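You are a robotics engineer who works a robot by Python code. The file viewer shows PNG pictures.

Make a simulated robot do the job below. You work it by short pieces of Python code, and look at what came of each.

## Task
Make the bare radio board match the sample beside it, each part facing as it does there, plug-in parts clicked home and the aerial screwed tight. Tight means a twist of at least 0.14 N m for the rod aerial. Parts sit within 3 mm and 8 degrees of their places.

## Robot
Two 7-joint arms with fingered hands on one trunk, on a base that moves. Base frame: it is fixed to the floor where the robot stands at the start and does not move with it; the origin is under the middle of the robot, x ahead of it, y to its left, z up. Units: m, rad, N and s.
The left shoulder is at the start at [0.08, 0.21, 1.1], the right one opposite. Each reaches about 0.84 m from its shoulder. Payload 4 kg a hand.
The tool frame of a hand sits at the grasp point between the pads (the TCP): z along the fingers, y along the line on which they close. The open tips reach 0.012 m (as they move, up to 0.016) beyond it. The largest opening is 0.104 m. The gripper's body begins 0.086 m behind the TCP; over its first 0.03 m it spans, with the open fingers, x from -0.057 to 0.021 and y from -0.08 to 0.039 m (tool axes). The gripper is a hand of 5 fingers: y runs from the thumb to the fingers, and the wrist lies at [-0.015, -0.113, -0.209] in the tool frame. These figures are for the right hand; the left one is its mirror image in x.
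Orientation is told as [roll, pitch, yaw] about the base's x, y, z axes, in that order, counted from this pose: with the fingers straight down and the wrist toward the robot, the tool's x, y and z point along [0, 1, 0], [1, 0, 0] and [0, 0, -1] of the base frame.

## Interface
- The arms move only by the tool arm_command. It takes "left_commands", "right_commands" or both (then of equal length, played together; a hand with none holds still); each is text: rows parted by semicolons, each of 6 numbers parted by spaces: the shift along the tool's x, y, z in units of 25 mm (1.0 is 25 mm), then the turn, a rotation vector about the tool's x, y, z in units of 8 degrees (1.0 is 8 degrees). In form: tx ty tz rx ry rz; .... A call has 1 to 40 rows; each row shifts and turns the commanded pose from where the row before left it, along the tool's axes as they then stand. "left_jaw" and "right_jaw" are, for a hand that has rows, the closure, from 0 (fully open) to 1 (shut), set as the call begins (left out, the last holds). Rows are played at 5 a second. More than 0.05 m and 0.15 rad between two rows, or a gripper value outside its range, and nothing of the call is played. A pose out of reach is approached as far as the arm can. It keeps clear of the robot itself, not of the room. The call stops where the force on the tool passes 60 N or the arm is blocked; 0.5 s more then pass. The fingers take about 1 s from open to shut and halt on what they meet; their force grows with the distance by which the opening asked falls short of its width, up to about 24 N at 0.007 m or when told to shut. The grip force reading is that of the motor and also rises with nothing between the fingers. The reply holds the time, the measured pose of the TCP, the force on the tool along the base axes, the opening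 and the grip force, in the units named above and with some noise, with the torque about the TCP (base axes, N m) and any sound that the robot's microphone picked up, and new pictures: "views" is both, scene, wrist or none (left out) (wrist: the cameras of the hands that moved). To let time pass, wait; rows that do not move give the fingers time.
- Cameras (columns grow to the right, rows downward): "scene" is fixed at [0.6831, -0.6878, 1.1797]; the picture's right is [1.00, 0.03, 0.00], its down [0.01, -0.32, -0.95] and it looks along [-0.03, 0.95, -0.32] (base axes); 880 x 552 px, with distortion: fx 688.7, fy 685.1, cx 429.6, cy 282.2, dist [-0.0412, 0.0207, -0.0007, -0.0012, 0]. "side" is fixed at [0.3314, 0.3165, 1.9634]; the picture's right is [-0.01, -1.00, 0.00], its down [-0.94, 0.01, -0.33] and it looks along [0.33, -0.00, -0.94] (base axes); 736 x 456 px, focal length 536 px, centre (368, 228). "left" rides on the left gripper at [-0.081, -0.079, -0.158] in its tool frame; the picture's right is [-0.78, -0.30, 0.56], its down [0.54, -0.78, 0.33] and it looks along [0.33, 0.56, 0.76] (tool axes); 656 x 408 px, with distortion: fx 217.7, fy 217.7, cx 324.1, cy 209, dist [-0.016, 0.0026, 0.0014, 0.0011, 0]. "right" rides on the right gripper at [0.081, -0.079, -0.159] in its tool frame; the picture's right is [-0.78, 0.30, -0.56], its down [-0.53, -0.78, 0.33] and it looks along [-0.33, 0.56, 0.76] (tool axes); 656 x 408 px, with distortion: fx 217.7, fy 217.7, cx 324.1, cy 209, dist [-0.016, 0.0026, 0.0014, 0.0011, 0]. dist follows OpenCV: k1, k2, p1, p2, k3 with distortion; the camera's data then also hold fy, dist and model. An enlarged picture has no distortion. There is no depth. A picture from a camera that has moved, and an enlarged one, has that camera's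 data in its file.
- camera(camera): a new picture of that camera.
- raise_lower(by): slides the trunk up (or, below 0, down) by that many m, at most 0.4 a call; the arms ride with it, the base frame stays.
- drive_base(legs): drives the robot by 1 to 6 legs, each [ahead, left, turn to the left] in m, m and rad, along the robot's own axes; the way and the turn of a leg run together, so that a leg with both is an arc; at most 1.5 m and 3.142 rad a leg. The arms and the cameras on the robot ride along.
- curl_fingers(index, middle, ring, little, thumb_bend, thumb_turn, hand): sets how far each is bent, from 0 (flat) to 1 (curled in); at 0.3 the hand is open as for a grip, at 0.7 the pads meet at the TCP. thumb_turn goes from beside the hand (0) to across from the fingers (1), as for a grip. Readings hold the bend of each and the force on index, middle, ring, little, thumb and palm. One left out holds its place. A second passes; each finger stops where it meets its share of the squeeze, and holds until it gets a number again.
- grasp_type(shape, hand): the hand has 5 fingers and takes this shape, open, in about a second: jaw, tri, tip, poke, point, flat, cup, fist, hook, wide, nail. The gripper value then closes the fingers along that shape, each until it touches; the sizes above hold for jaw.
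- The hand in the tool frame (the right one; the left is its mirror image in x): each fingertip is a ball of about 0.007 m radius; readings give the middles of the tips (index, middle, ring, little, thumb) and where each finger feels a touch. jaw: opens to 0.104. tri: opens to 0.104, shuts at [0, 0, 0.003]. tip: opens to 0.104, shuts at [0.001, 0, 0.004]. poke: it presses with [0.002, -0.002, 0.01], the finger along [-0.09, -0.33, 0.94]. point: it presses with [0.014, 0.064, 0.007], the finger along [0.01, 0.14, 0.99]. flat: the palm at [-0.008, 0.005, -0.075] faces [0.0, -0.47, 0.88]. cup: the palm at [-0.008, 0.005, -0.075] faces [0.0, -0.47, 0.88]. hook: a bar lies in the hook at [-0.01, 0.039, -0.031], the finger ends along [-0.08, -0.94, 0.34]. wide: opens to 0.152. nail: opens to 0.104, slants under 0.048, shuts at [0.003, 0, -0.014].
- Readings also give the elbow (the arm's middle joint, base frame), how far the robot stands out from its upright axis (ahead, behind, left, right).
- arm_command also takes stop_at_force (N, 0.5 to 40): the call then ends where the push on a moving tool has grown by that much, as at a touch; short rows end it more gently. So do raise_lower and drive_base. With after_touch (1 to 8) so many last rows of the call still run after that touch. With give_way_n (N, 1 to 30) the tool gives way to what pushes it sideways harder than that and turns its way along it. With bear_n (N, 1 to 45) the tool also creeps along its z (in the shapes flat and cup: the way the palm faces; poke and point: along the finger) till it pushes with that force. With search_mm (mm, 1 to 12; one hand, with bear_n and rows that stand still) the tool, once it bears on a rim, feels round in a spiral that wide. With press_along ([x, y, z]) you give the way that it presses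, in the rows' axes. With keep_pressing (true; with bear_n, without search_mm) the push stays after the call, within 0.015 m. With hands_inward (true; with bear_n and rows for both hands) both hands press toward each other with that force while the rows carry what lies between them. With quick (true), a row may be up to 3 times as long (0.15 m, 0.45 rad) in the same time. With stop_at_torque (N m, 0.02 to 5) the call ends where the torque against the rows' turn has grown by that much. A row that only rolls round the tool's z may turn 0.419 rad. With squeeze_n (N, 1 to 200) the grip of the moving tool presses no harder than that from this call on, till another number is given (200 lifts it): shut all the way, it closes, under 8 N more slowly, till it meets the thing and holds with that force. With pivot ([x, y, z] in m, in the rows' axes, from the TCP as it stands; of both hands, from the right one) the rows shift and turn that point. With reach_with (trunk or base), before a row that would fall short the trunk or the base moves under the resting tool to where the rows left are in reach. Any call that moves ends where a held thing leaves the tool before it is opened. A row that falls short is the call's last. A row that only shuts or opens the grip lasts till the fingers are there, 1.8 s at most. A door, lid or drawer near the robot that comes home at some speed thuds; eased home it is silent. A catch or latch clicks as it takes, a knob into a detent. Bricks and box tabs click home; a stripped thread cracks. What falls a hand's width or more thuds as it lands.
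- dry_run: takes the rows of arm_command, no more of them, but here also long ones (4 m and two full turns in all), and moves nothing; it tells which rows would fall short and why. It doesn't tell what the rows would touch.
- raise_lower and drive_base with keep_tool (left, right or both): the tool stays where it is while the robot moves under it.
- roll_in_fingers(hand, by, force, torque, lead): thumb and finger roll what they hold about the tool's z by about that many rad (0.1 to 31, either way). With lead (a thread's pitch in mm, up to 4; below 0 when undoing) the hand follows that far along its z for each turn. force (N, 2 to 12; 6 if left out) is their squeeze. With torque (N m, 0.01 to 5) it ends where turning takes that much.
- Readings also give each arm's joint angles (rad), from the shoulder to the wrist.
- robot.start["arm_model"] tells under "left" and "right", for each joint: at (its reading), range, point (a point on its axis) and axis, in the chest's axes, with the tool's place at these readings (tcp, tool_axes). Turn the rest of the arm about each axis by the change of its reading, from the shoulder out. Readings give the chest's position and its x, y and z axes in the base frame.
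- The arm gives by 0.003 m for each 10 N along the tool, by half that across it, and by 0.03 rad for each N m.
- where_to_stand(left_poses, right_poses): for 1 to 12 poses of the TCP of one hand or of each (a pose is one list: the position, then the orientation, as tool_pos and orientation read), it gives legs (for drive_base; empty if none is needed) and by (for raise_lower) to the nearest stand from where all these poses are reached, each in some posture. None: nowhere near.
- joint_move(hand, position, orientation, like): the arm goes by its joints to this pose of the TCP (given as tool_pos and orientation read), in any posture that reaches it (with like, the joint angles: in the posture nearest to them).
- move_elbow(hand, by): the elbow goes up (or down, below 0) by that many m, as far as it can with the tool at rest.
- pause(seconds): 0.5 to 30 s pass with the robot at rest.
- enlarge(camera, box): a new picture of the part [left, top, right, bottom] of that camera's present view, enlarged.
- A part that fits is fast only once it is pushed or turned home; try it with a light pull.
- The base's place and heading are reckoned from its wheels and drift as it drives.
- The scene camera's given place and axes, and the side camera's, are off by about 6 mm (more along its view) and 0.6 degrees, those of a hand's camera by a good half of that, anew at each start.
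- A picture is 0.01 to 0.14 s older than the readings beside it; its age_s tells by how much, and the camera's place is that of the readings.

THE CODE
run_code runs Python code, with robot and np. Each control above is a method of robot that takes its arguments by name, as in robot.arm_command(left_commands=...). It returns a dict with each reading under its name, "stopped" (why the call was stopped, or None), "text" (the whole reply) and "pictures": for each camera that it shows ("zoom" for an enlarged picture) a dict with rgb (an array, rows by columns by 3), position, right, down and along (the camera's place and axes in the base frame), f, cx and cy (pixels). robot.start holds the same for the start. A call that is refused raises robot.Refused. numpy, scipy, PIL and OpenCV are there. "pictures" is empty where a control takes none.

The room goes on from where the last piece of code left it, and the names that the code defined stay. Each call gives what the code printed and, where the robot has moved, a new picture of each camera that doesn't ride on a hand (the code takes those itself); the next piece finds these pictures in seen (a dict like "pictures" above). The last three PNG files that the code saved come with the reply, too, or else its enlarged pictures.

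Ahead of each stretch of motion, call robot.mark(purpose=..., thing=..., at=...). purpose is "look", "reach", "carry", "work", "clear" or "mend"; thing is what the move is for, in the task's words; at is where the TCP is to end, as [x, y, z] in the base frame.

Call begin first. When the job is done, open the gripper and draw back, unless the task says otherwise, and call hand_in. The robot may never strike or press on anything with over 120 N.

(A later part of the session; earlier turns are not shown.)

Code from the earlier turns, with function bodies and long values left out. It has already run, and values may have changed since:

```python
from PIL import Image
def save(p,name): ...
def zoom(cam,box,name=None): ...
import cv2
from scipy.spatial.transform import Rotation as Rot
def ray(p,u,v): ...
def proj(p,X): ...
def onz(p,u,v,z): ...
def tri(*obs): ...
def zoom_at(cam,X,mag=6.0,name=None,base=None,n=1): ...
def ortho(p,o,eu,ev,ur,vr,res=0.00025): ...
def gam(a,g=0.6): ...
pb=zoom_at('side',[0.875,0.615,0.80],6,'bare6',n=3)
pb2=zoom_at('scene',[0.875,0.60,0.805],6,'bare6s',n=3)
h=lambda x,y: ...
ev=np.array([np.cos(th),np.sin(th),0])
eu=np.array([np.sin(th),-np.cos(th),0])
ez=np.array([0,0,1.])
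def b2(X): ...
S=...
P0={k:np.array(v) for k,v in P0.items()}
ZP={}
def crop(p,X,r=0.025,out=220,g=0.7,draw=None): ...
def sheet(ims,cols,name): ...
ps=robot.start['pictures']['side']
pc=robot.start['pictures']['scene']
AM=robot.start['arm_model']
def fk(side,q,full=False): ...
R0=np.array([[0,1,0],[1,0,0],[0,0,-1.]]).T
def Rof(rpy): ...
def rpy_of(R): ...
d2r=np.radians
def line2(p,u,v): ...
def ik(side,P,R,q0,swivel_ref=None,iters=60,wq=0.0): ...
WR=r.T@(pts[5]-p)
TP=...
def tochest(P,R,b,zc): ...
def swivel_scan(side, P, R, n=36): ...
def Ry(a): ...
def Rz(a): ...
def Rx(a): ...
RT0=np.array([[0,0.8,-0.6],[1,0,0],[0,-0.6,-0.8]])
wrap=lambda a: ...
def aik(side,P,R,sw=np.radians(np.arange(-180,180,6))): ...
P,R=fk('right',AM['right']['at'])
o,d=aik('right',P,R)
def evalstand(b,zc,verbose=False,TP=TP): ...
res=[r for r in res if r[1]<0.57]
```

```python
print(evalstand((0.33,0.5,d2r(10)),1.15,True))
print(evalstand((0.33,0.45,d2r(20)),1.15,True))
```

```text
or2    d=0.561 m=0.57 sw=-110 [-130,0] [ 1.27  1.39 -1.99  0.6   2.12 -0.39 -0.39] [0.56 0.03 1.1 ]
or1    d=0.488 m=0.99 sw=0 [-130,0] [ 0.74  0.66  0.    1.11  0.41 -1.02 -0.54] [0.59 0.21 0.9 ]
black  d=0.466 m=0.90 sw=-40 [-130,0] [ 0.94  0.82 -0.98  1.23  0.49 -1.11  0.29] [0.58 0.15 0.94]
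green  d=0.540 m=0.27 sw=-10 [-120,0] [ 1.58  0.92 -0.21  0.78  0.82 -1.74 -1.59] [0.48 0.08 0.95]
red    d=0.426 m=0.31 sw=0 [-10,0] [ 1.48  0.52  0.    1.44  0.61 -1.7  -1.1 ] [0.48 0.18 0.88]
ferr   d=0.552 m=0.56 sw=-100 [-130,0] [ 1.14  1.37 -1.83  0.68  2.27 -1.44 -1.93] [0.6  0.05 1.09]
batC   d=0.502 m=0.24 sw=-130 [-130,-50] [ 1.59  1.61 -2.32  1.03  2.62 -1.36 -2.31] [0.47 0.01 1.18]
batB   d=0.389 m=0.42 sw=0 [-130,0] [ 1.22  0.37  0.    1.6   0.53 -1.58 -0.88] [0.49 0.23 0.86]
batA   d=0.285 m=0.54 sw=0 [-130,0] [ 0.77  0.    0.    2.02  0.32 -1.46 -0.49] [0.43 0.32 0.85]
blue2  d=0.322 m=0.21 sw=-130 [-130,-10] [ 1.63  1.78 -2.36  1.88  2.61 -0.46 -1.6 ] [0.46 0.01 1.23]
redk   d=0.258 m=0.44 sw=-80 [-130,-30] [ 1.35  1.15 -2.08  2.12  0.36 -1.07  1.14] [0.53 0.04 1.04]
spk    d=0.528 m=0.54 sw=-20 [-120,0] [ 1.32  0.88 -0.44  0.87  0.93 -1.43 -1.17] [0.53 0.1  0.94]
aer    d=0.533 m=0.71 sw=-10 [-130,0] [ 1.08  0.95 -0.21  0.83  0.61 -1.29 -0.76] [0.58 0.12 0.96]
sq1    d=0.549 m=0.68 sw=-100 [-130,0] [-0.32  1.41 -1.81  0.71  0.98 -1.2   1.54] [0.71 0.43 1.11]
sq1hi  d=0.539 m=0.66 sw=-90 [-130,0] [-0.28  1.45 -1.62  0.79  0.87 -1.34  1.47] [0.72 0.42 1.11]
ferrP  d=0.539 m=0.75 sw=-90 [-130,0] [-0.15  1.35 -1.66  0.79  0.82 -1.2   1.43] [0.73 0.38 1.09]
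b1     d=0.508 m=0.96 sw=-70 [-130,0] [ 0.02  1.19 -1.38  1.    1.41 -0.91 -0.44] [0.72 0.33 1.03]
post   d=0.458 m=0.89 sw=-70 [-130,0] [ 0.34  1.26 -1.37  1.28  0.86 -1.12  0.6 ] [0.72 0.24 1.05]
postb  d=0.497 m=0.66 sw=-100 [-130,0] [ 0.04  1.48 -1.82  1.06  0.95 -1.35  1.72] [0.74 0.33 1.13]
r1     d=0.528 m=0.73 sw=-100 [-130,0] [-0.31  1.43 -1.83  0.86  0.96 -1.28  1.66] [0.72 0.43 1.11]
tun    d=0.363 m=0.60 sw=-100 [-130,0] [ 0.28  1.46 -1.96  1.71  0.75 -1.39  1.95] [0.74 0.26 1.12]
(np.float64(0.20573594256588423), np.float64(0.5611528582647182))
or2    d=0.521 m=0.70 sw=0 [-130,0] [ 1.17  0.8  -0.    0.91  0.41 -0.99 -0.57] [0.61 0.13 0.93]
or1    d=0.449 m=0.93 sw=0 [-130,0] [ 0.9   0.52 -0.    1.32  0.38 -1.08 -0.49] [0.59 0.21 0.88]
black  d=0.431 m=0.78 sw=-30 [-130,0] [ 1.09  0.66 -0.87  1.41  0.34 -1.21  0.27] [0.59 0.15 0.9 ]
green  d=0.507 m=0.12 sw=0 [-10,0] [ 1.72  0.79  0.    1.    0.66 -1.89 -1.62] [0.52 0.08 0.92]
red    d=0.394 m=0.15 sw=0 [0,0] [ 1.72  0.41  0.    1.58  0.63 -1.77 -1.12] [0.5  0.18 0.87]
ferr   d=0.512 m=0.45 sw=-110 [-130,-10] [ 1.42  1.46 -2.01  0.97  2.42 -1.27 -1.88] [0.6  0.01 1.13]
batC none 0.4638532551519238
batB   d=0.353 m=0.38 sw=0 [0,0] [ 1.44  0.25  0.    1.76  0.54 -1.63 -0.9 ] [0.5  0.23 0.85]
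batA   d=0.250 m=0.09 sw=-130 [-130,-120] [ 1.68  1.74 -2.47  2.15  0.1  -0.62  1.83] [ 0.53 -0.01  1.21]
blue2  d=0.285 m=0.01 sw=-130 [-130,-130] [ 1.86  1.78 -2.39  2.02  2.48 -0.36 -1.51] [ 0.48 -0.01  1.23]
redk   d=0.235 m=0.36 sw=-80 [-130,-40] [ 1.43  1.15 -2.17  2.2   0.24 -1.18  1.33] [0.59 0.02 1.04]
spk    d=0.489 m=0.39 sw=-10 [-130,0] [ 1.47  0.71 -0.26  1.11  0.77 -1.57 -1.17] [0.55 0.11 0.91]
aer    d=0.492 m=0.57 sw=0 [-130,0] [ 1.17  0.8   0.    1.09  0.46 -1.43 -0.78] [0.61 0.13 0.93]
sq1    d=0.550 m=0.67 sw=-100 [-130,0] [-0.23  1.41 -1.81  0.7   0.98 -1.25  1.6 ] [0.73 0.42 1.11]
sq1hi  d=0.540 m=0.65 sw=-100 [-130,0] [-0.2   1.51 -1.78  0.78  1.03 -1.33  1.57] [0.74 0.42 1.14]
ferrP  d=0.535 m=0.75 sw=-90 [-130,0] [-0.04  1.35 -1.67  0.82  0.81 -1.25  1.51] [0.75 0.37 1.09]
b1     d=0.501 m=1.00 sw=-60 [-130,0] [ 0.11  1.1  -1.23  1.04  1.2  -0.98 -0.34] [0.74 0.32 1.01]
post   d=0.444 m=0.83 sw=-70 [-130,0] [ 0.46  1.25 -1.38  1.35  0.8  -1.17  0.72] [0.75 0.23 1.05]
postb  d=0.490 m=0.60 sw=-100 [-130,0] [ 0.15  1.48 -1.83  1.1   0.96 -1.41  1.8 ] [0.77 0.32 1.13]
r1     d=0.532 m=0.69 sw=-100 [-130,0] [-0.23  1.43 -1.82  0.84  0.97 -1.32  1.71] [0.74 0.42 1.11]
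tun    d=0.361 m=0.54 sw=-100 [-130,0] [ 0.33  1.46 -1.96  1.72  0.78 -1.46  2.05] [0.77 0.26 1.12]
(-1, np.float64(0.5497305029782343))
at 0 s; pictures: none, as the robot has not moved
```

```python
TL={'or2':[0.957,-0.121,0.80,0,-8,-25],'or1':[0.985,0.058,0.80,0,-12,-6],'black':[0.987,0.207,0.79,0,0,-6],'green':[0.67,-0.138,0.80,0,0,25],'green2':[0.67,-0.138,0.80,0,0,-65],'red':[0.662,-0.074,0.8,0,0,-3],'ferr':[0.866,0.109,0.79,0,0,87],'batC':[0.681,0.009,0.79,0,0,-3],'batB':[0.737,0.004,0.79,0,0,-3],'batA':[0.757,0.178,0.79,0,0,87],'blue2':[0.695,0.209,0.8,0,0,-50],'blue1':[0.796,0.227,0.8,0,0,0],'redk':[0.761,0.351,0.79,0,0,-30],'spk':[0.834,-0.057,0.79,0,0,20],'aer':[0.914,-0.06,0.83,0,0,-20],
'sq1':[0.909,0.71,0.815,0,0,-6],'ferrP':[0.95,0.655,0.815,0,0,-6],'b1':[0.83,0.72,0.815,0,0,84],'b2':[0.825,0.685,0.815,0,0,-6],'post':[0.94,0.578,0.88,0,0,30],'postb':[0.94,0.578,0.84,0,0,-20],'r1':[0.873,0.714,0.82,0,0,39],'tun':[0.807,0.537,0.81,0,0,-6]}
def evalL(b,zc,verbose=False,TP=TL):
    worst=9;dm=0
    for k,v in TP.items():
        P,R=tochest(v[:3],Rof(d2r(v[3:])),b,zc); o,d=aik('left',P,R,np.radians(np.arange(20,131,10)))
        o=[x for x in o if x[4]==-1 and x[2][5]<0]
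        dm=max(dm,d)
        if not o: 
            worst=-1
            if verbose: print(k,'none',d)
            continue
        x=max(o,key=lambda x:x[0]); worst=min(worst,x[0])
        E=Rz(b[2])@x[3]+[b[0],b[1],zc]
        if verbose: print(f"{k:6s} d={d:.3f} m={x[0]:.2f} sw={np.degrees(x[1]):.0f} [{np.degrees(min(y[1] for y in o)):.0f},{np.degrees(max(y[1] for y in o)):.0f}]",np.round(x[2],2),np.round(E,2))
    return worst,dm
res=[]
for hd in (-25,-15,-6,5):
  for bx in (0.28,0.30,0.32):
    for by in (0.06,0.09,0.12,0.15):
      for zc in (1.1,1.15,1.2):
        w,dm=evalL((bx,by,d2r(hd)),zc); res.append((round(float(w),2),round(float(dm),3),hd,bx,by,zc))
res=[r for r in res if r[1]<0.58]; res.sort(reverse=True)
for r in res[:15]: print(r)
evalL((0.32,0.10,d2r(-6)),1.15,True)
```

```text
(0.08, 0.578, -6, 0.32, 0.12, 1.15)
(0.06, 0.569, -6, 0.32, 0.12, 1.1)
(0.04, 0.578, -15, 0.3, 0.15, 1.15)
(0.03, 0.576, -15, 0.3, 0.12, 1.1)
(0.03, 0.576, -25, 0.3, 0.15, 1.2)
(0.03, 0.566, -15, 0.3, 0.15, 1.1)
(0.02, 0.575, -25, 0.28, 0.15, 1.15)
(0.0, 0.566, -25, 0.28, 0.15, 1.1)
(-1.0, 0.577, -25, 0.3, 0.12, 1.1)
(-1.0, 0.575, -25, 0.32, 0.12, 1.15)
(-1.0, 0.572, -15, 0.32, 0.12, 1.15)
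(-1.0, 0.566, -25, 0.32, 0.12, 1.1)
(-1.0, 0.564, -15, 0.32, 0.15, 1.15)
(-1.0, 0.564, -25, 0.32, 0.15, 1.2)
(-1.0, 0.563, -15, 0.32, 0.12, 1.1)
or2    d=0.564 m=0.54 sw=20 [20,130] [-0.48  1.02 -0.4   0.57 -0.   -0.83  0.49] [0.63 0.17 0.98]
or1    d=0.494 m=1.04 sw=70 [20,130] [ 0.21  1.09 -1.46  1.08  0.32 -0.97  1.17] [0.68 0.35 1.01]
black  d=0.485 m=1.04 sw=70 [20,130] [ 0.56  1.12 -1.45  1.13  0.71 -0.96  0.71] [0.65 0.43 1.02]
green  d=0.512 m=0.42 sw=110 [20,130] [-0.72  1.48 -2.01  0.97  1.25 -1.58  2.32] [0.64 0.09 1.13]
green2 d=0.417 m=1.01 sw=70 [20,130] [-0.09  1.09 -1.56  1.47  0.71 -1.    0.65] [0.68 0.27 1.01]
red    d=0.401 m=0.50 sw=110 [20,130] [-0.39  1.54 -2.07  1.55  0.97 -1.41  2.2 ] [0.69 0.17 1.15]
ferr   d=0.544 m=0.35 sw=120 [60,130] [-0.19  1.49 -2.15  0.75  1.59 -1.66  2.56] [0.71 0.23 1.14]
batC   d=0.343 m=0.52 sw=100 [20,130] [-0.07  1.42 -2.03  1.8   0.72 -1.49  2.15] [0.72 0.27 1.11]
batB   d=0.374 m=0.57 sw=100 [20,130] [ 0.01  1.42 -1.99  1.66  0.72 -1.38  1.98] [0.72 0.29 1.11]
batA   d=0.422 m=0.08 sw=90 [90,130] [ 0.23  1.3  -1.82  1.45  1.18 -1.93  2.91] [0.7  0.35 1.07]
blue2  d=0.257 m=0.44 sw=70 [20,130] [ 1.42  1.03 -1.98  2.13  0.86 -0.91  0.08] [0.47 0.56 1.  ]
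blue1  d=0.304 m=0.62 sw=50 [20,130] [ 1.08  0.75 -1.66  1.95  0.26 -1.38  0.91] [0.52 0.48 0.93]
redk   d=0.317 m=0.40 sw=110 [20,130] [ 1.43  1.54 -2.17  1.9   1.11 -0.39  0.3 ] [0.48 0.59 1.15]
spk    d=0.510 m=0.60 sw=100 [20,130] [-0.3   1.39 -1.87  0.99  0.94 -1.41  1.93] [0.7 0.2 1.1]
aer    d=0.511 m=0.91 sw=70 [20,130] [-0.07  1.21 -1.36  0.98  0.67 -1.09  0.9 ] [0.7  0.27 1.04]
sq1    d=0.592 m=0.18 sw=20 [20,130] [ 1.    1.26 -0.36  0.21  0.91 -1.1  -1.09] [0.59 0.52 1.04]
ferrP  d=0.582 m=0.34 sw=20 [20,130] [ 0.91  1.18 -0.37  0.38  0.84 -1.09 -0.91] [0.6  0.5  1.02]
b1     d=0.509 m=0.61 sw=50 [20,130] [ 1.22  1.03 -1.04  0.99  0.25 -1.39  1.19] [0.51 0.53 0.99]
b2     d=0.523 m=0.62 sw=20 [20,130] [ 1.25  0.91 -0.43  0.9   0.85 -1.35 -0.91] [0.51 0.51 0.95]
post   d=0.481 m=0.76 sw=50 [20,130] [ 1.11  1.1  -1.02  1.15  0.62 -1.23  0.47] [0.55 0.53 1.  ]
postb  d=0.544 m=0.71 sw=30 [20,130] [ 0.98  1.07 -0.6   0.74  1.   -1.28 -0.87] [0.57 0.5  0.99]
r1     d=0.518 m=0.78 sw=20 [20,130] [ 1.09  0.9  -0.44  0.94  0.31 -1.13  0.06] [0.54 0.49 0.95]
tun    d=0.405 m=0.53 sw=20 [20,130] [ 1.33  0.56 -0.66  1.53  0.71 -1.42 -0.56] [0.46 0.44 0.89]
at 0 s; pictures: none, as the robot has not moved
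```

```python
from scipy.spatial.transform import Slerp
LAST=robot.start
def rd(r,side='left'): return np.array(r[side+'_tool_pos']),Rof(r[side+'_orientation'])
def RY(yaw,pitch=0,roll=0):
    # yaw about the vertical; pitch>0 leans the hand to the thumb side (back), roll>0 leans it to tool +x
    return Rz(d2r(yaw))@Ry(-d2r(pitch))@Rx(-d2r(roll))@R0
def dense(wps,blend=0.04):
    # wps: list of (P,R); position polyline with rounded corners, rotation slerped along it
    Ps=[np.array(w[0],float) for w in wps]; Rs=Rot.from_matrix([w[1] for w in wps]); n=len(Ps)
    sl=Slerp(np.arange(n),Rs); L=[np.linalg.norm(Ps[i+1]-Ps[i]) for i in range(n-1)]
    lin=lambda t:(lambda i:Ps[i]+(t-i)*(Ps[i+1]-Ps[i]))(min(int(t),n-2))
    ts=np.linspace(0,n-1,200*(n-1)+1); P=np.array([lin(t) for t in ts])
    for i in range(1,n-1):
        b=blend[i-1] if np.ndim(blend) else blend
        if min(L[i-1],L[i])<1e-6: continue
        a=min(b/L[i-1],0.5); c=min(b/L[i],0.5)
        A,C=lin(i-a),lin(i+c); m=(ts>=i-a)&(ts<=i+c); t=ts[m]
        s=np.where(t<i,0.5*(t-(i-a))/a,0.5+0.5*(t-i)/c)[:,None]
        P[m]=(1-s)**2*A+2*s*(1-s)*Ps[i]+s*s*C
    return P,sl(ts)
def sample(wps,v=0.04,w=0.12,blend=0.04,acc=0.3,n=None,vend=None):
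    P,R=dense(wps,blend)
    ds=np.maximum(np.linalg.norm(np.diff(P,axis=0),axis=1)/v,(R[:-1].inv()*R[1:]).magnitude()/w)+1e-9
    s=np.r_[0,np.cumsum(ds)]; T=s[-1]
    N=n or 1
    while True:
        k=np.arange(N); sp=np.minimum(1,np.minimum((k+1)*acc,(N-k)*(vend or acc)))
        if sp.sum()>=T or n: break
        N+=1
    tt=np.cumsum(sp)/sp.sum()*T; sl=Slerp(s,R); tt=np.minimum(tt,T)
    return [(np.array([np.interp(t,s,P[:,j]) for j in range(3)]),sl(t).as_matrix()) for t in tt]
def torows(P,R,poses):
    rows=[]
    for p,r in poses:
        rows.append(np.r_[R.T@(p-P)/0.025,Rot.from_matrix(R.T@r).as_rotvec()/d2r(8)]); P,R=p,r
    return rows
def txt(rows): return '; '.join(' '.join(f'{x:.5f}' for x in r) for r in rows)
Pr,Rr=rd(LAST,'right')
wps=[(Pr,Rr),([0.38,-0.40,0.90],RY(-25)),([0.10,-0.55,0.72],RY(-50))]
poses=sample(wps,blend=0.2); rowsR=torows(Pr,Rr,poses); print(len(rowsR))
print(robot.dry_run(right_commands=txt(rowsR))['text'])
for k,(x,y) in {'batA':(0.757,0.178),'batB':(0.737,0.004),'batC':(0.681,0.009)}.items():
    for roll in (0,15,-15):
        P,R=tochest([x,y,0.79],RY(87,0,roll),(0.325,0.125,d2r(-6)),1.14); o,d=aik('left',P,R,np.radians(np.arange(20,131,10))); o=[x for x in o if x[4]==-1 and x[2][5]<0]
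        print(k,roll,round(d,3),[ (round(x[0],2),round(np.degrees(x[1]))) for x in sorted(o,key=lambda x:-x[0])[:1]])
```

```text
21
every row is in reach
right fingertips at the last pose, as now bent (base frame): [[0.142, -0.592, 0.716], [0.129, -0.603, 0.715], [0.116, -0.614, 0.719], [0.104, -0.622, 0.738], [0.062, -0.506, 0.717]]
batA 0 0.429 [(np.float64(0.06), 90)]
batA 15 0.394 [(np.float64(0.05), 130)]
batA -15 0.473 [(np.float64(0.3), 120)]
batB 0 0.541 [(np.float64(0.14), 130)]
batB 15 0.514 []
batB -15 0.575 [(np.float64(0.16), 130)]
batC 0 0.508 []
batC 15 0.487 [(np.float64(0.1), 110)]
batC -15 0.539 [(np.float64(0.25), 130)]
at 0 s; pictures: scene, side
```

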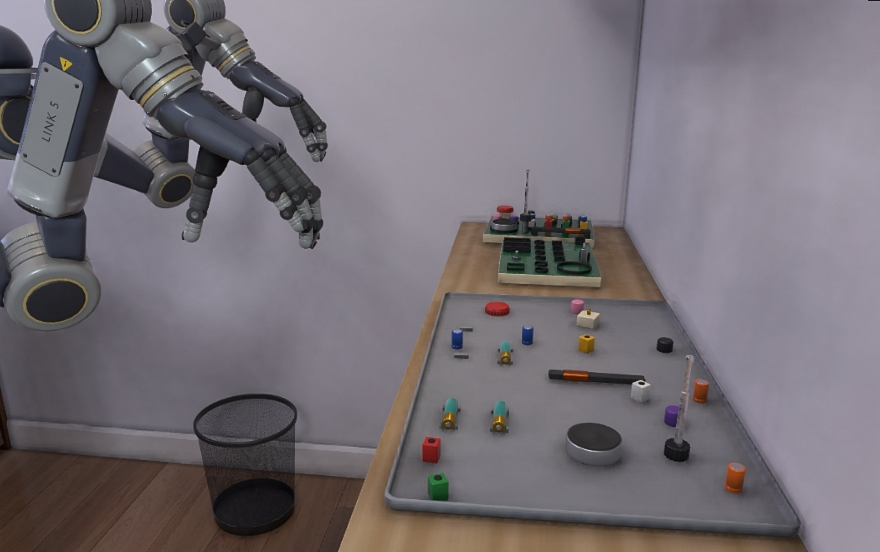

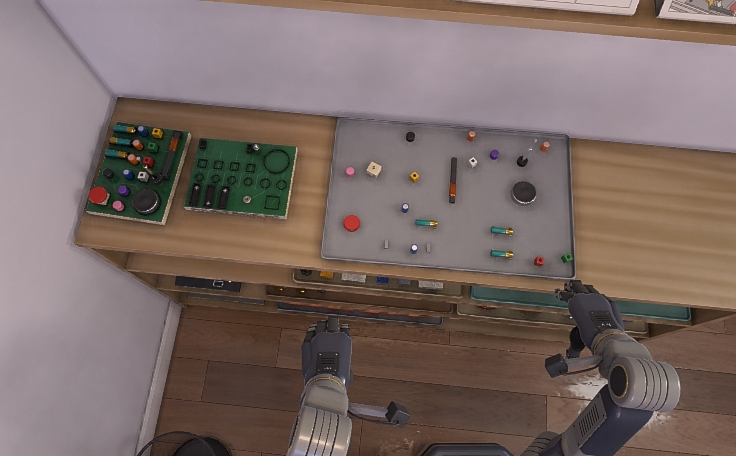

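```python
robot.mark(purpose='clear',thing='idle right hand, out of the way of the bench',at=[0.10,-0.55,0.72])
r=robot.arm_command(right_commands=txt(rowsR)); print(r['text'])
```

```text
clock: 4.6
left_tool_pos: [0.4168, 0.3533, 1.0338]
left_orientation: [-0.002, 0.0, 0.001]
left_wrist_force: [0.0, 0.4, 0.0]
left_moment: [0.04, -0.01, -0.01]
left_width: 0.1035
left_grip_force: 0.0
left_shape: jaw
left_bend: [0.3, 0.3, 0.3, 0.3, 0.3, 0.97]
left_finger forces: [0.0, 0.0, 0.0, 0.0, 0.0, 0.1]
left_fingertips: [[-0.0053, 0.0576, 0.003], [0.0114, 0.0592, 0.0044], [0.0285, 0.0597, 0.0006], [0.0431, 0.0571, -0.0199], [-0.0004, -0.059, 0.0022]]
left_joint angles: [1.145, 1.234, -0.569, 1.927, 1.145, -2.012, 0.305]
left_elbow: [0.1835, 0.4671, 0.981]
right_tool_pos: [0.1001, -0.5512, 0.7199]
right_orientation: [0.002, 0.003, -0.869]
right_wrist_force: [-0.4, -0.2, -0.3]
right_moment: [-0.02, 0.01, 0.04]
right_width: 0.1038
right_grip_force: 0.0
right_shape: jaw
right_bend: [0.3, 0.3, 0.3, 0.3, 0.3, 0.97]
right_finger forces: [0.1, 0.0, 0.0, 0.1, 0.1, 0.0]
right_fingertips: [[0.0062, 0.0582, 0.003], [-0.0109, 0.0589, 0.004], [-0.0283, 0.0598, 0.0005], [-0.0429, 0.056, -0.0191], [0.0001, -0.0594, 0.0022]]
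right_joint angles: [0.606, 0.787, 1.777, 1.881, -0.126, -1.695, -1.602]
right_elbow: [0.2679, -0.3176, 0.8903]
right joints allow a turn about the tool's z of: [1.571, -0.524]
trunk travel left (down, up): [-0.475, 0.365]
robot x, y, heading: [0.0014, 0.0022, -0.002]
stands out: [0.494, 0.27, 0.539, 0.632]
chest position: [0.001, -0.0006, 1.0992]
chest axes: [[1.0, 0.0, -0.0015], [0.0, 1.0, 0.0], [0.0015, 0.0, 1.0]]
at 5 s; pictures: scene, side
```

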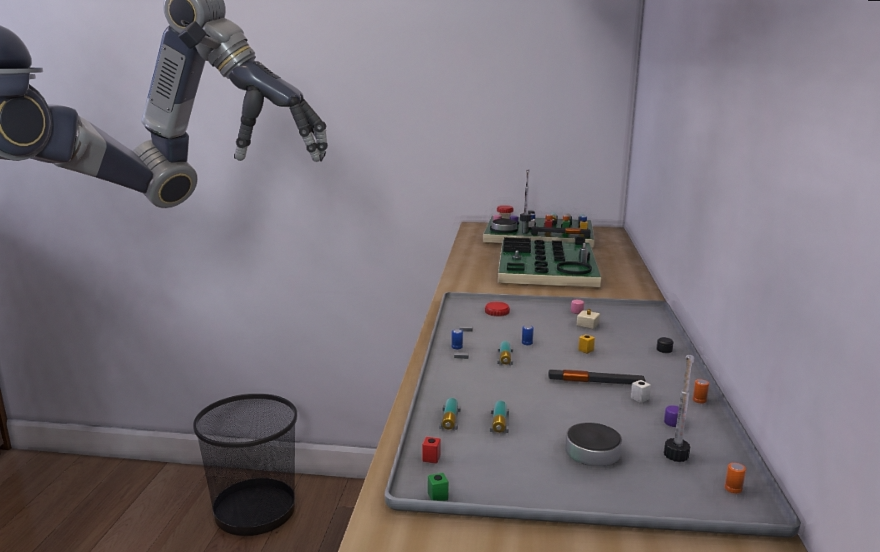

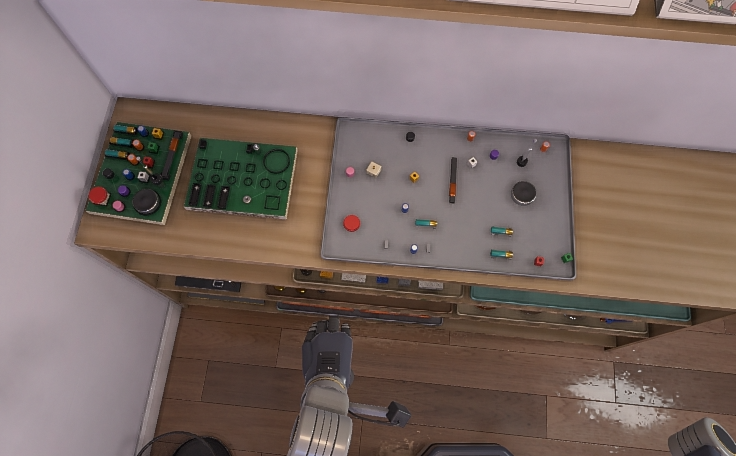

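```python
LAST=r
c=robot.camera(camera='left'); print(c.keys())
A=[]
for i in range(8):
    c=robot.camera(camera='left'); p=c['pictures']['left']; A.append(np.r_[p['position'],p['along'],c.get('clock',np.nan)])
print(np.array(A))
P,R=tochest(*rd(r,'right'),(0,0,0),1.1); o,d=aik('right',P,R,np.radians(np.arange(-180,180,15)))
for x in o:
    if x[2][5]<0: print(round(x[0],2),round(np.degrees(x[1])),x[2],x[3]+[0,0,1.1],x[4:])
```

```text
dict_keys(['stopped', 'text', 'taken', 'pictures'])
[[ 0.3391  0.2738  1.192   0.5554  0.3345 -0.7614     nan]
 [ 0.3391  0.2738  1.192   0.5554  0.3345 -0.7614     nan]
 [ 0.3391  0.2738  1.192   0.5554  0.3345 -0.7614     nan]
 [ 0.3391  0.2738  1.192   0.5554  0.3345 -0.7614     nan]
 [ 0.3391  0.2738  1.192   0.5554  0.3345 -0.7614     nan]
 [ 0.3391  0.2738  1.192   0.5554  0.3345 -0.7614     nan]
 [ 0.3391  0.2738  1.192   0.5554  0.3345 -0.7614     nan]
 [ 0.3391  0.2738  1.192   0.5554  0.3345 -0.7614     nan]]
0.09 -75 [-0.2253 -1.0583  1.215   1.8875  0.9914 -0.7944 -0.0329] [-0.1848 -0.2527  0.959 ] (1, 1)
0.3 -60 [-0.1486 -0.856   1.3248  1.8875  0.9371 -0.9688 -0.1892] [-0.1525 -0.2266  0.907 ] (1, 1)
0.5 -45 [-0.09   -0.6479  1.436   1.8875  0.8586 -1.1348 -0.3411] [-0.1066 -0.2085  0.8624] (1, 1)
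0.68 -30 [-0.0614 -0.4366  1.5655  1.8875  0.7595 -1.2884 -0.4971] [-0.0504 -0.1996  0.8282] (1, 1)
0.58 -15 [-0.1288 -0.2259  1.7838  1.8875  0.6407 -1.4251 -0.6627] [ 0.0125 -0.2005  0.8067] (1, 1)
0.07 0 [ 1.8024  0.0643 -0.      1.8875  0.5023 -1.54   -0.8415] [ 0.0778 -0.2111  0.7993] (-1, 1)
0.38 15 [ 0.592   0.2259  1.3578  1.8875  0.3456 -1.6274 -1.0345] [ 0.1408 -0.2308  0.8067] (-1, 1)
0.33 30 [ 0.5246  0.4366  1.5761  1.8875  0.1741 -1.682  -1.2398] [ 0.1975 -0.2581  0.8282] (-1, 1)
0.31 45 [ 0.5532  0.6479  1.7056  1.8875 -0.0056 -1.6999 -1.4524] [ 0.2439 -0.2912  0.8624] (-1, 1)
0.33 60 [ 0.6118  0.856   1.8168  1.8875 -0.1851 -1.6796 -1.6647] [ 0.2768 -0.3279  0.907 ] (-1, 1)
0.38 75 [ 0.6884  1.0583  1.9266  1.8875 -0.3558 -1.6228 -1.8695] [ 0.2941 -0.3656  0.959 ] (-1, 1)
0.47 90 [ 0.7814  1.2524  2.043   1.8875 -0.5114 -1.5336 -2.0616] [ 0.2944 -0.4018  1.0147] (-1, 1)
0.39 105 [ 0.8924  1.4346  2.1721  1.8875 -0.6486 -1.4172 -2.2394] [ 0.2779 -0.4341  1.0705] (-1, 1)
0.25 120 [ 1.0248  1.6002  2.3192  1.8875 -0.7662 -1.2793 -2.4043] [ 0.2456 -0.4601  1.1224] (-1, 1)
0.08 135 [ 1.1822  1.7429  2.4893  1.8875 -0.8641 -1.1248 -2.5599] [ 0.1998 -0.4782  1.167 ] (-1, 1)
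at 5 s; pictures: none, as the robot has not moved
```

```python
robot.mark(purpose='clear',thing='idle right arm, elbow tucked in',at=[0.10,-0.55,0.72])
r=robot.move_elbow(hand='right',by=-0.08); print(r['right_elbow'],r['right_tool_pos'],r['stopped'],r['left_tool_pos'],r['left_orientation'],r['chest position'])
if r['right_elbow'][0]<0.22:
    robot.mark(purpose='reach',thing='parts tray and bare radio board',at=[0.775,0.434,1.03])
    # arc leg: the way turns with the heading
    th=d2r(-6); tgt=np.array([0.322,0.125]); Mx=np.array([[np.sin(th),-(1-np.cos(th))],[1-np.cos(th),np.sin(th)]])/th
    leg=np.linalg.solve(Mx,tgt); print(leg)
    r=robot.drive_base(legs=[[float(leg[0]),float(leg[1]),float(th)]]); print(r['text'])
LAST=r
```

```text
[0.1787, -0.2469, 0.8154] [0.0999, -0.5507, 0.7199] None [0.4165, 0.3537, 1.0337] [-0.002, 0.0, 0.001] [0.0006, -0.0002, 1.0989]
[0.3152 0.1417]
clock: 8.2
left_tool_pos: [0.7746, 0.4329, 1.0359]
left_orientation: [0.0, 0.0, -0.106]
left_wrist_force: [-0.3, -0.5, -0.8]
left_moment: [-0.02, 0.0, 0.01]
left_width: 0.1035
left_grip_force: 0.0
left_shape: jaw
left_bend: [0.3, 0.3, 0.3, 0.3, 0.3, 0.97]
left_finger forces: [0.0, 0.1, 0.0, 0.1, 0.1, 0.1]
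left_fingertips: [[-0.0053, 0.0576, 0.003], [0.0114, 0.0592, 0.0044], [0.0285, 0.0597, 0.0006], [0.0431, 0.0571, -0.0199], [-0.0004, -0.059, 0.0022]]
left_joint angles: [1.147, 1.236, -0.567, 1.929, 1.148, -2.014, 0.305]
left_elbow: [0.5568, 0.5707, 0.9836]
right_tool_pos: [0.3638, -0.4329, 0.7182]
right_orientation: [0.002, 0.003, -0.975]
right_wrist_force: [-0.3, -0.9, 0.3]
right_moment: [0.03, 0.01, -0.02]
right_width: 0.1038
right_grip_force: 0.1
right_shape: jaw
right_bend: [0.3, 0.3, 0.3, 0.3, 0.3, 0.97]
right_finger forces: [0.0, 0.0, 0.1, 0.1, 0.1, 0.0]
right_fingertips: [[0.0062, 0.0582, 0.003], [-0.0109, 0.0589, 0.004], [-0.0283, 0.0598, 0.0005], [-0.0429, 0.056, -0.0191], [0.0001, -0.0594, 0.0022]]
right_joint angles: [0.552, 0.354, 1.501, 1.881, 0.248, -1.669, -1.168]
right_elbow: [0.4751, -0.1387, 0.8196]
trunk travel left (down, up): [-0.475, 0.365]
robot x, y, heading: [0.3208, 0.1237, -0.11]
stands out: [0.492, 0.27, 0.538, 0.632]
chest position: [0.3233, 0.1245, 1.101]
chest axes: [[0.9943, -0.1067, 0.0002], [0.1067, 0.9943, 0.0005], [-0.0003, -0.0005, 1.0]]
at 8 s; pictures: scene, side
```

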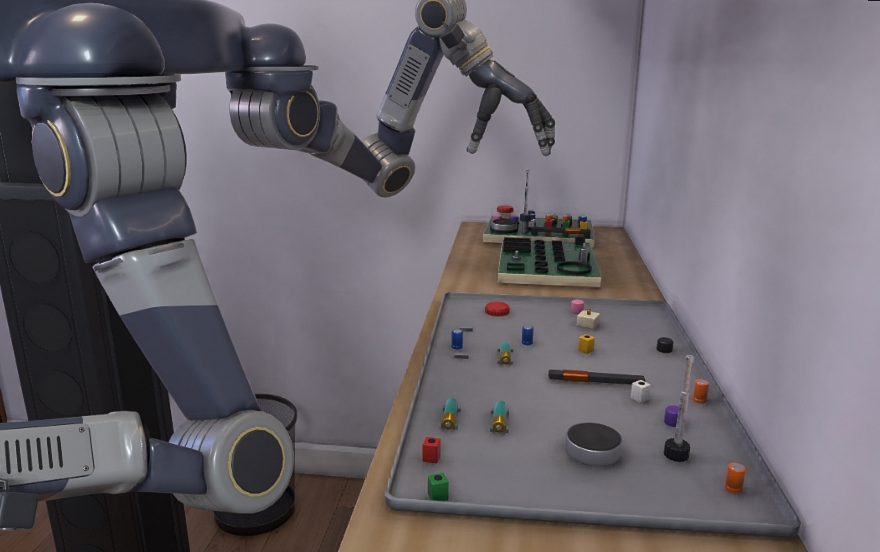

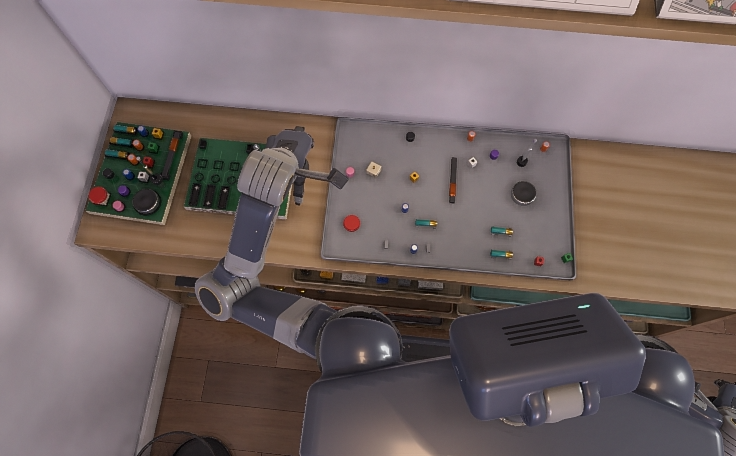

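```python
L0=robot.camera(camera='left')['pictures']['left']
Image.fromarray(cv2.resize(L0['rgb'],None,fx=2,fy=2,interpolation=cv2.INTER_CUBIC)).save('l0.png')
P,R=rd(LAST); tips=np.array(LAST['left_fingertips'])@R.T+P
print(tips)
f1=zoom_at('scene',P+[0,0,0.02],6,n=2); f2=zoom_at('side',P,6,n=2)
def mark(p,pts,name,scale=1,g=0.8,col=(255,0,0),rad=None):
    im=gam(cv2.resize(np.asarray(p['rgb']),None,fx=scale,fy=scale,interpolation=cv2.INTER_CUBIC),g).copy()
    for X,q in zip(np.atleast_2d(pts),(proj(p,pts)+0.5)*scale-0.5):
        if not np.all(np.abs(q)<1e4): continue
        c=(int(q[0]*16),int(q[1]*16)); cv2.circle(im,c,20,col,-1,cv2.LINE_AA,4)
        if rad: cv2.circle(im,c,int(16*scale*rad*p['f']/((X-p['position'])@p['along'])),col,1,cv2.LINE_AA,4)
    if name: Image.fromarray(im).save(name+'.png')
    return im
mark(f1,tips,'f1',1.5,rad=0.007);mark(f2,tips,'f2',1.5,rad=0.007);
```

```text
[[0.8313 0.4215 1.0329]
 [0.8347 0.438  1.0315]
 [0.837  0.4549 1.0353]
 [0.8359 0.4697 1.0558]
 [0.7159 0.4387 1.0337]]
at 8 s; pictures: l0.png, f1.png, f2.png
```

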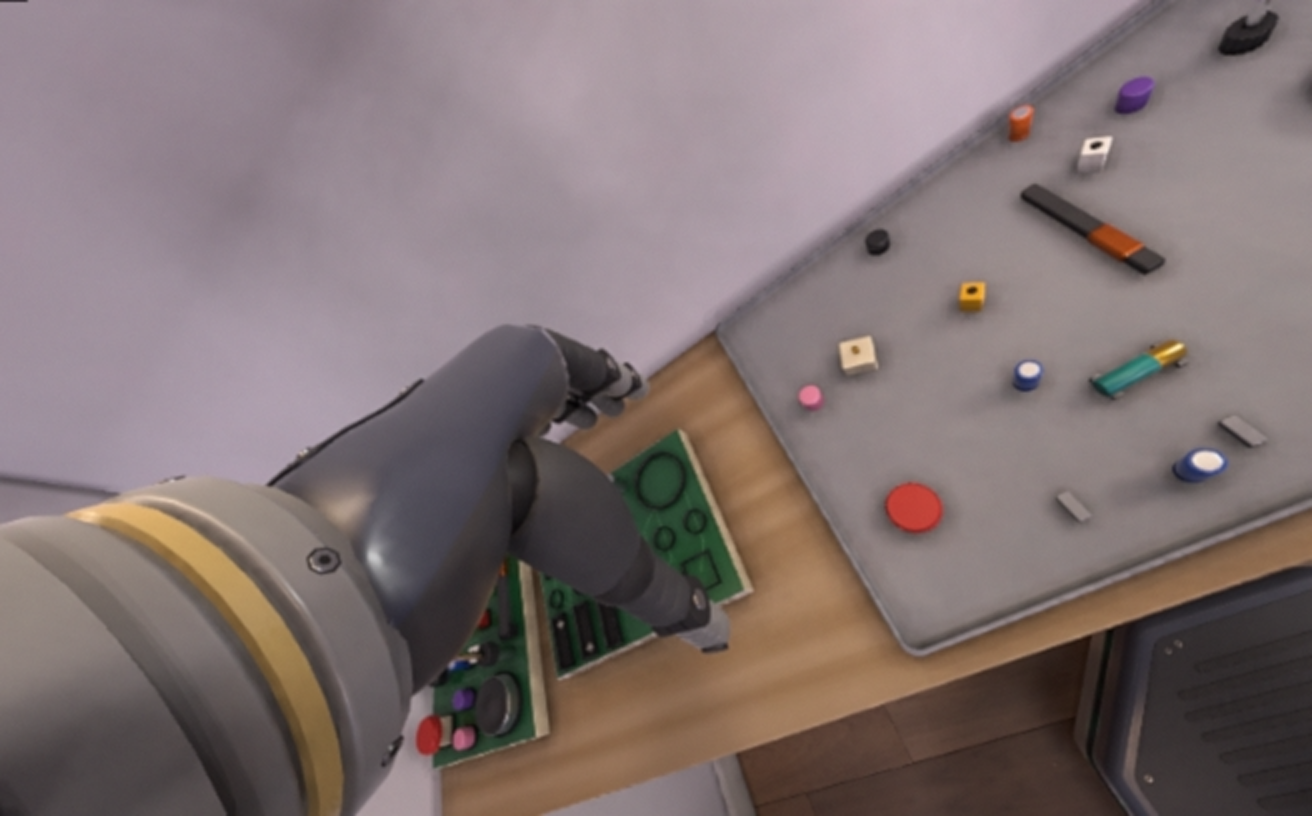

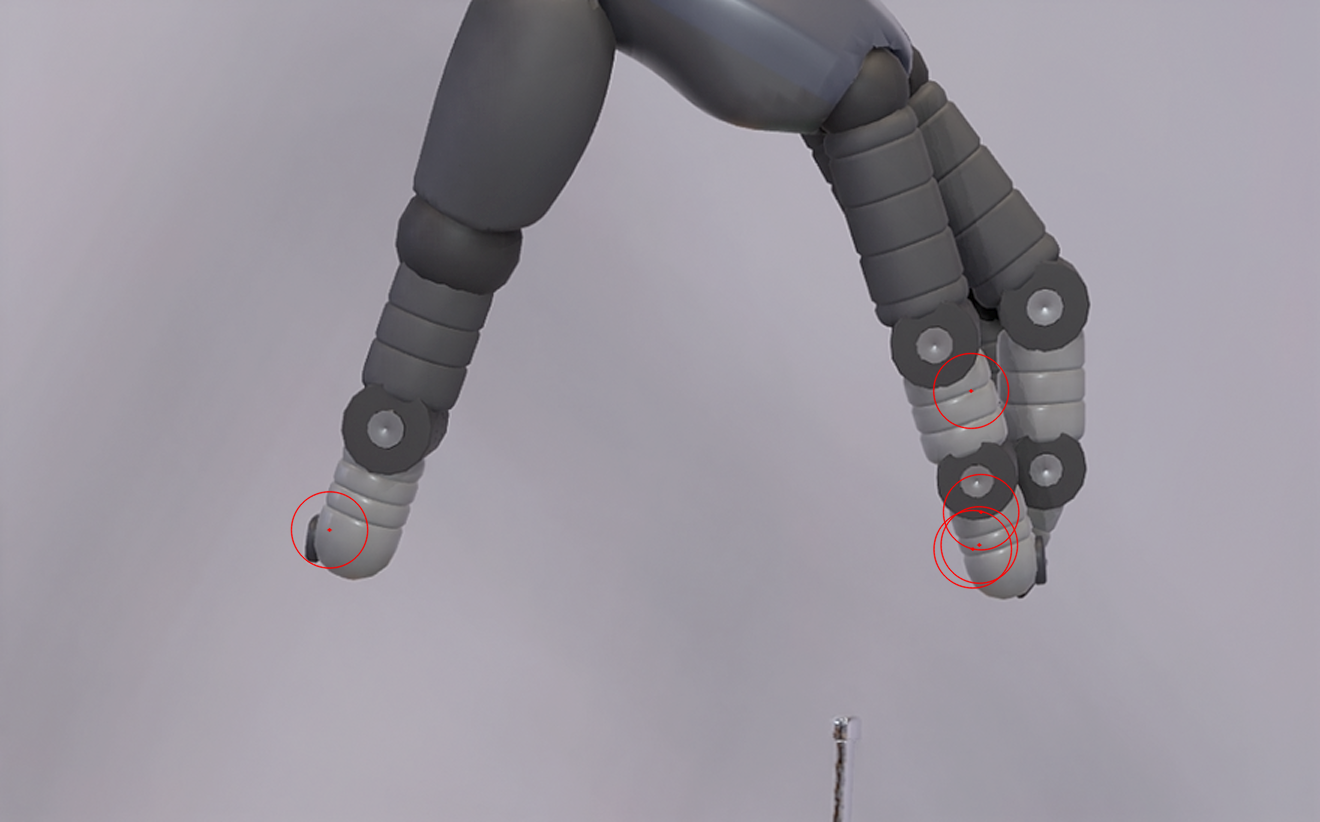

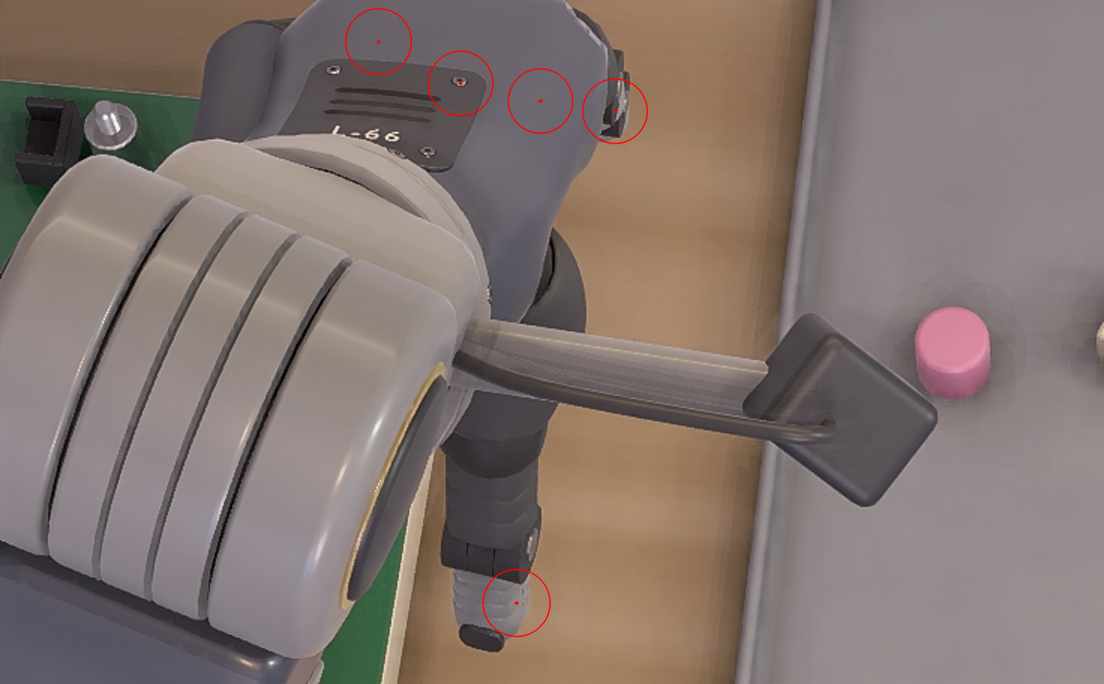

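```python
from scipy.spatial import ConvexHull
from scipy.ndimage import map_coordinates
from scipy.optimize import minimize
CORR={'side':np.zeros(6),'scene':np.zeros(6),'left':np.zeros(6)}
def camname(p):
    x=np.array(p['position'])
    if np.allclose(x,ps['position'],atol=1e-3): return 'side'
    if np.allclose(x,pc['position'],atol=1e-3): return 'scene'
    return 'left'
def fix(p,c=None,extra=None):
    if p.get('fixed'): p=p['raw']
    c=CORR[camname(p)] if c is None else c
    M=np.stack([p['right'],p['down'],p['along']],1); u,_,vt=np.linalg.svd(M); M=u@vt
    pos=np.array(p['position'])+M@c[3:]; M=M@Rot.from_rotvec(c[:3]).as_matrix()
    if extra is not None: pos=pos+extra[3:]; M=Rot.from_rotvec(extra[:3]).as_matrix()@M
    q=dict(p); q.update(position=pos,right=M[:,0],down=M[:,1],along=M[:,2],fixed=True,raw=p); return q
def circ(r,z=0,n=48): a=np.linspace(0,2*np.pi,n,endpoint=False); return np.stack([r*np.cos(a),r*np.sin(a),np.full(n,z)],1)
def cyl(r,z0,z1,fil=0.0,fb=0.0):
    k=0.293
    return np.vstack([circ(r,z1-fil),circ(r-k*fil,z1-k*fil),circ(r-fil,z1),circ(r,z0+fb),circ(r-k*fb,z0+k*fb),circ(r-fb,z0)])
def box(a,b,z0,z1,fil=0.0):
    C=np.array([[sx*(a/2-fil),sy*(b/2-fil),z] for sx in(-1,1) for sy in(-1,1) for z in(z0+fil,z1-fil)])
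    if fil==0: return C
    D=np.array([[i,j,k] for i in(-1,0,1) for j in(-1,0,1) for k in(-1,0,1) if (i,j,k)!=(0,0,0)],float); D/=np.linalg.norm(D,axis=1)[:,None]
    return (C[:,None]+fil*D[None]).reshape(-1,3)
def outline(p,pts,n=90):
    uv=proj(p,pts); H=uv[ConvexHull(uv).vertices]; H=np.vstack([H,H[:1]]); d=np.diff(H,axis=0); l=np.linalg.norm(d,axis=1); s=np.r_[0,np.cumsum(l)]
    t=(np.arange(n)+.5)/n*s[-1]; i=np.searchsorted(s,t)-1; T=d[i]/l[i][:,None]
    return H[i]+T*(t-s[i])[:,None],np.stack([T[:,1],-T[:,0]],1)
_lab={}
def lab(p,sig=0.8):
    k=(id(p['rgb']),sig)
    if k not in _lab:
        if len(_lab)>60: _lab.clear()
        _lab[k]=(p['rgb'],cv2.GaussianBlur(cv2.cvtColor(np.asarray(p['rgb']).astype(np.float32)/255,cv2.COLOR_RGB2Lab),(0,0),sig))
    return _lab[k][1]
def samp(I,xy):
    sh=xy.shape[:-1]; xy=xy.reshape(-1,2).astype(np.float32); n=len(xy); m=(-n)%256
    xy=np.vstack([xy,np.zeros((m,2),np.float32)]).reshape(-1,256,2)
    return cv2.remap(I,xy[...,0].copy(),xy[...,1].copy(),cv2.INTER_LINEAR,borderMode=cv2.BORDER_REPLICATE).reshape(-1,3)[:n].reshape(*sh,3)
def escore(I,Q,N,d=0.9): 
    g=np.linalg.norm(samp(I,Q+d*N)-samp(I,Q-d*N),axis=-1); return np.sqrt(g+1).mean(-1)
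def fit2d(p,pts,ref,rng=0.010,dil=True):
    # shift of the model outline that best meets the picture's edges; gives the pixel of the point ref
    Q,N=outline(p,pts); k=p['f']/((ref-p['position'])@p['along']); R=rng*k
    st=max(1.0,R/30); I=lab(p,max(0.8,round(st,1))); g=np.arange(-R,R+1e-9,st); S=np.stack(np.meshgrid(g,g),-1).reshape(-1,2)
    sc=np.concatenate([escore(I,Q[None]+S[i:i+1000,None],N[None],st) for i in range(0,len(S),1000)]); s0=S[np.argmax(sc)]
    I=lab(p)
    f=lambda x:-escore(I,Q+x[:2]+(x[2]*N if dil else 0),N)
    x0=np.r_[s0,0]; o=minimize(f,x0,method='Nelder-Mead',options=dict(initial_simplex=np.vstack([x0,x0+np.eye(3)*1.2]),xatol=0.03,fatol=1e-4))
    return proj(p,ref)[0]+o.x[:2],o.x[2]/k*1000,-o.fun,Q+o.x[:2]+(o.x[2]*N if dil else 0)
def crop2(p,c,Rpx,out=200,Qs=(),g=0.7):
    s=out/(2*Rpx); M=np.array([[s,0,out/2-s*c[0]],[0,s,out/2-s*c[1]]])
    im=gam(cv2.warpAffine(np.asarray(p['rgb']),M,(out,out),flags=cv2.INTER_CUBIC),g).copy()
    for j,Q in enumerate(Qs):
        for q in Q[::2]*s+M[:,2]: cv2.circle(im,(int(round(q[0]*16)),int(round(q[1]*16))),9,[(0,255,0),(255,0,255),(255,255,0),(0,255,255)][j%4],-1,cv2.LINE_AA,4)
    return im
# shapes about the middle of the top face
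SH={'cap':cyl(.008,-.026,0,.0015,.0015),'can':cyl(.010,-.018,0,.002,.001),'black':cyl(.0115,-.014,0,.003,.0005),'redk':cyl(.0197,-.012,0,.002,0),'spk':cyl(.028,-.0175,0,.001,.001),'disc':circ(.0057),'dot':cyl(.0037,-.0005,0)}
FEAT={'blue1':'cap','blue2':'cap','or1':'cap','or2':'cap','pink':'can','purple':'can','black':'black','redk':'redk','spk':'spk','yellow':'dot','white':'dot','red':'dot','green':'dot'}
def hzoom(X,mag=6,base=None,n=1):
    base=base or robot.camera(camera='left')['pictures']['left']
    return zoom_at('left',X,mag,base=fix(base),n=n)
PT={k:P0[k].copy() for k in FEAT}
OBS=[]; HP0={}
ims=[]
for k in FEAT:
    pics=[ZP[k]['side'],ZP[k]['scene']]
    u,v=proj(L0,PT[k])[0]
    if 15<u<640 and 15<v<395: HP0[k]=hzoom(PT[k],base=L0,n=2); pics.append(HP0[k])
    for p in pics:
        uv,dl,sc,Q=fit2d(fix(p),SH[FEAT[k]]+PT[k],PT[k],0.012 if camname(p)=='left' else 0.006)
        OBS.append(dict(p=p,k=k,uv=uv,pose=0 if camname(p)=='left' else None,s=0.5))
        im=crop2(p,Q.mean(0),max(np.ptp(Q,axis=0).max()*0.7,30),180,[Q]); cv2.putText(im,f'{k} {dl:.2f}',(2,12),0,0.45,(255,255,255)); ims.append(im)
sheet(ims,7,'fits')
```

```text
at 8 s; pictures: fits.png
```

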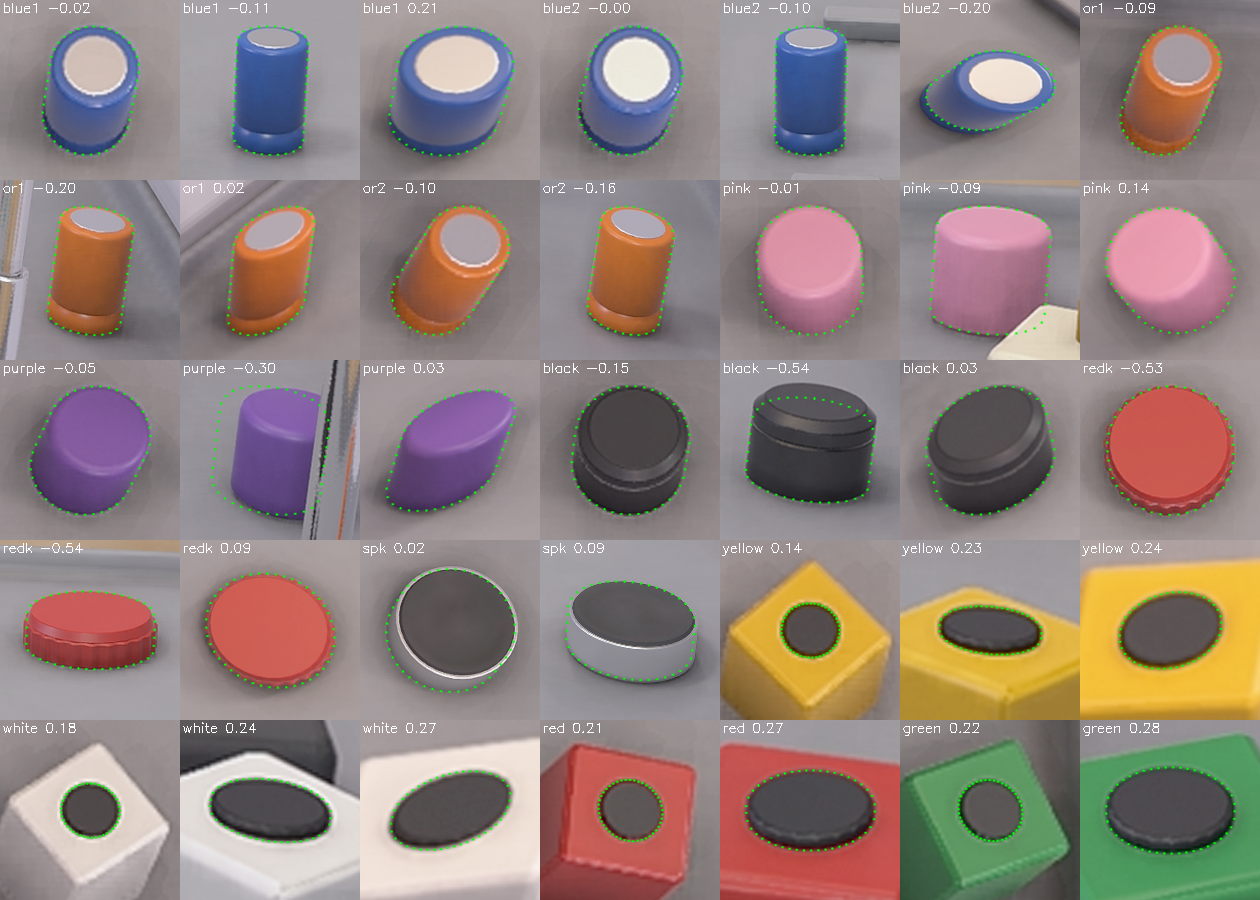

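```python
SH.update({'black':cyl(.0115,-.016,0,.0025,.0005),'redk':cyl(.0192,-.012,0,.002,0),'dot':cyl(.0039,-.0008,0),'ring':cyl(.0103,-.006,0),'ringL':cyl(.0123,-.006,0),'ringS':cyl(.0314,-.006,0),'sqs':box(.0206,.0206,-.006,0),'tuns':box(.0326,.0326,-.006,0),'pot':cyl(.009,-.006,0,.0005,0)})
RB=np.stack([eu,ev,ez],1)
SOCK={'r1':'ring','r2':'ring','r3':'ring','r4':'ring','r5':'ringL','r6':'ringL','spkS':'ringS','sq1':'sqs','sq2':'sqs','sq3':'sqs','sq4':'sqs','tun':'tuns','pot':'pot'}
for k in SOCK:
    a,b=S['spk' if k=='spkS' else k]; PT[k]=tri((pb,*h(*a)),(pb2,*h(*b)))[0]
OBS=[o for o in OBS if not(o['k'] in('black','redk') or (o['k']=='purple' and camname(o['p'])=='scene') or FEAT[o['k']]=='dot')]
ims=[]
def addobs(k,p,shape,pose=None,rng=0.005,s=0.5,show=True,out=160):
    uv,dl,sc,Q=fit2d(fix(p),shape+PT[k],PT[k],rng)
    OBS.append(dict(p=p,k=k,uv=uv,pose=pose,s=s))
    im=crop2(p,Q.mean(0),max(np.ptp(Q,axis=0).max()*0.7,30),out,[Q],0.55); cv2.putText(im,f'{k} {dl:.2f}',(2,12),0,0.45,(255,255,255))
    if show: ims.append(im)
for k in FEAT:
    if k in('black','redk') or FEAT[k]=='dot':
        for p in [ZP[k]['side'],ZP[k]['scene']]+([HP0[k]] if k in HP0 else []): addobs(k,p,SH[FEAT[k]],0 if camname(p)=='left' else None,0.012 if camname(p)=='left' else 0.006,show=FEAT[k]!='dot')
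for k in SOCK:
    for p in (pb,pb2): addobs(k,p,SH[SOCK[k]]@RB.T,rng=0.003)
for k in ('r5','r6','spkS','tun'):
    HP0[k]=hzoom(PT[k],base=L0,n=2); addobs(k,HP0[k],SH[SOCK[k]]@RB.T,0,0.012)
sheet(ims,8,'fits')
HT=hzoom(tips[4],6,base=L0,n=2); HI=hzoom(tips[0],6,base=L0,n=2)
sheet([mark(HT,tips[[4]],None,1,0.7,rad=0.0074),mark(HI,tips[[0]],None,1,0.7,rad=0.0066)],2,'tipsH')
```

```text
at 8 s; pictures: fits.png, tipsH.png
```

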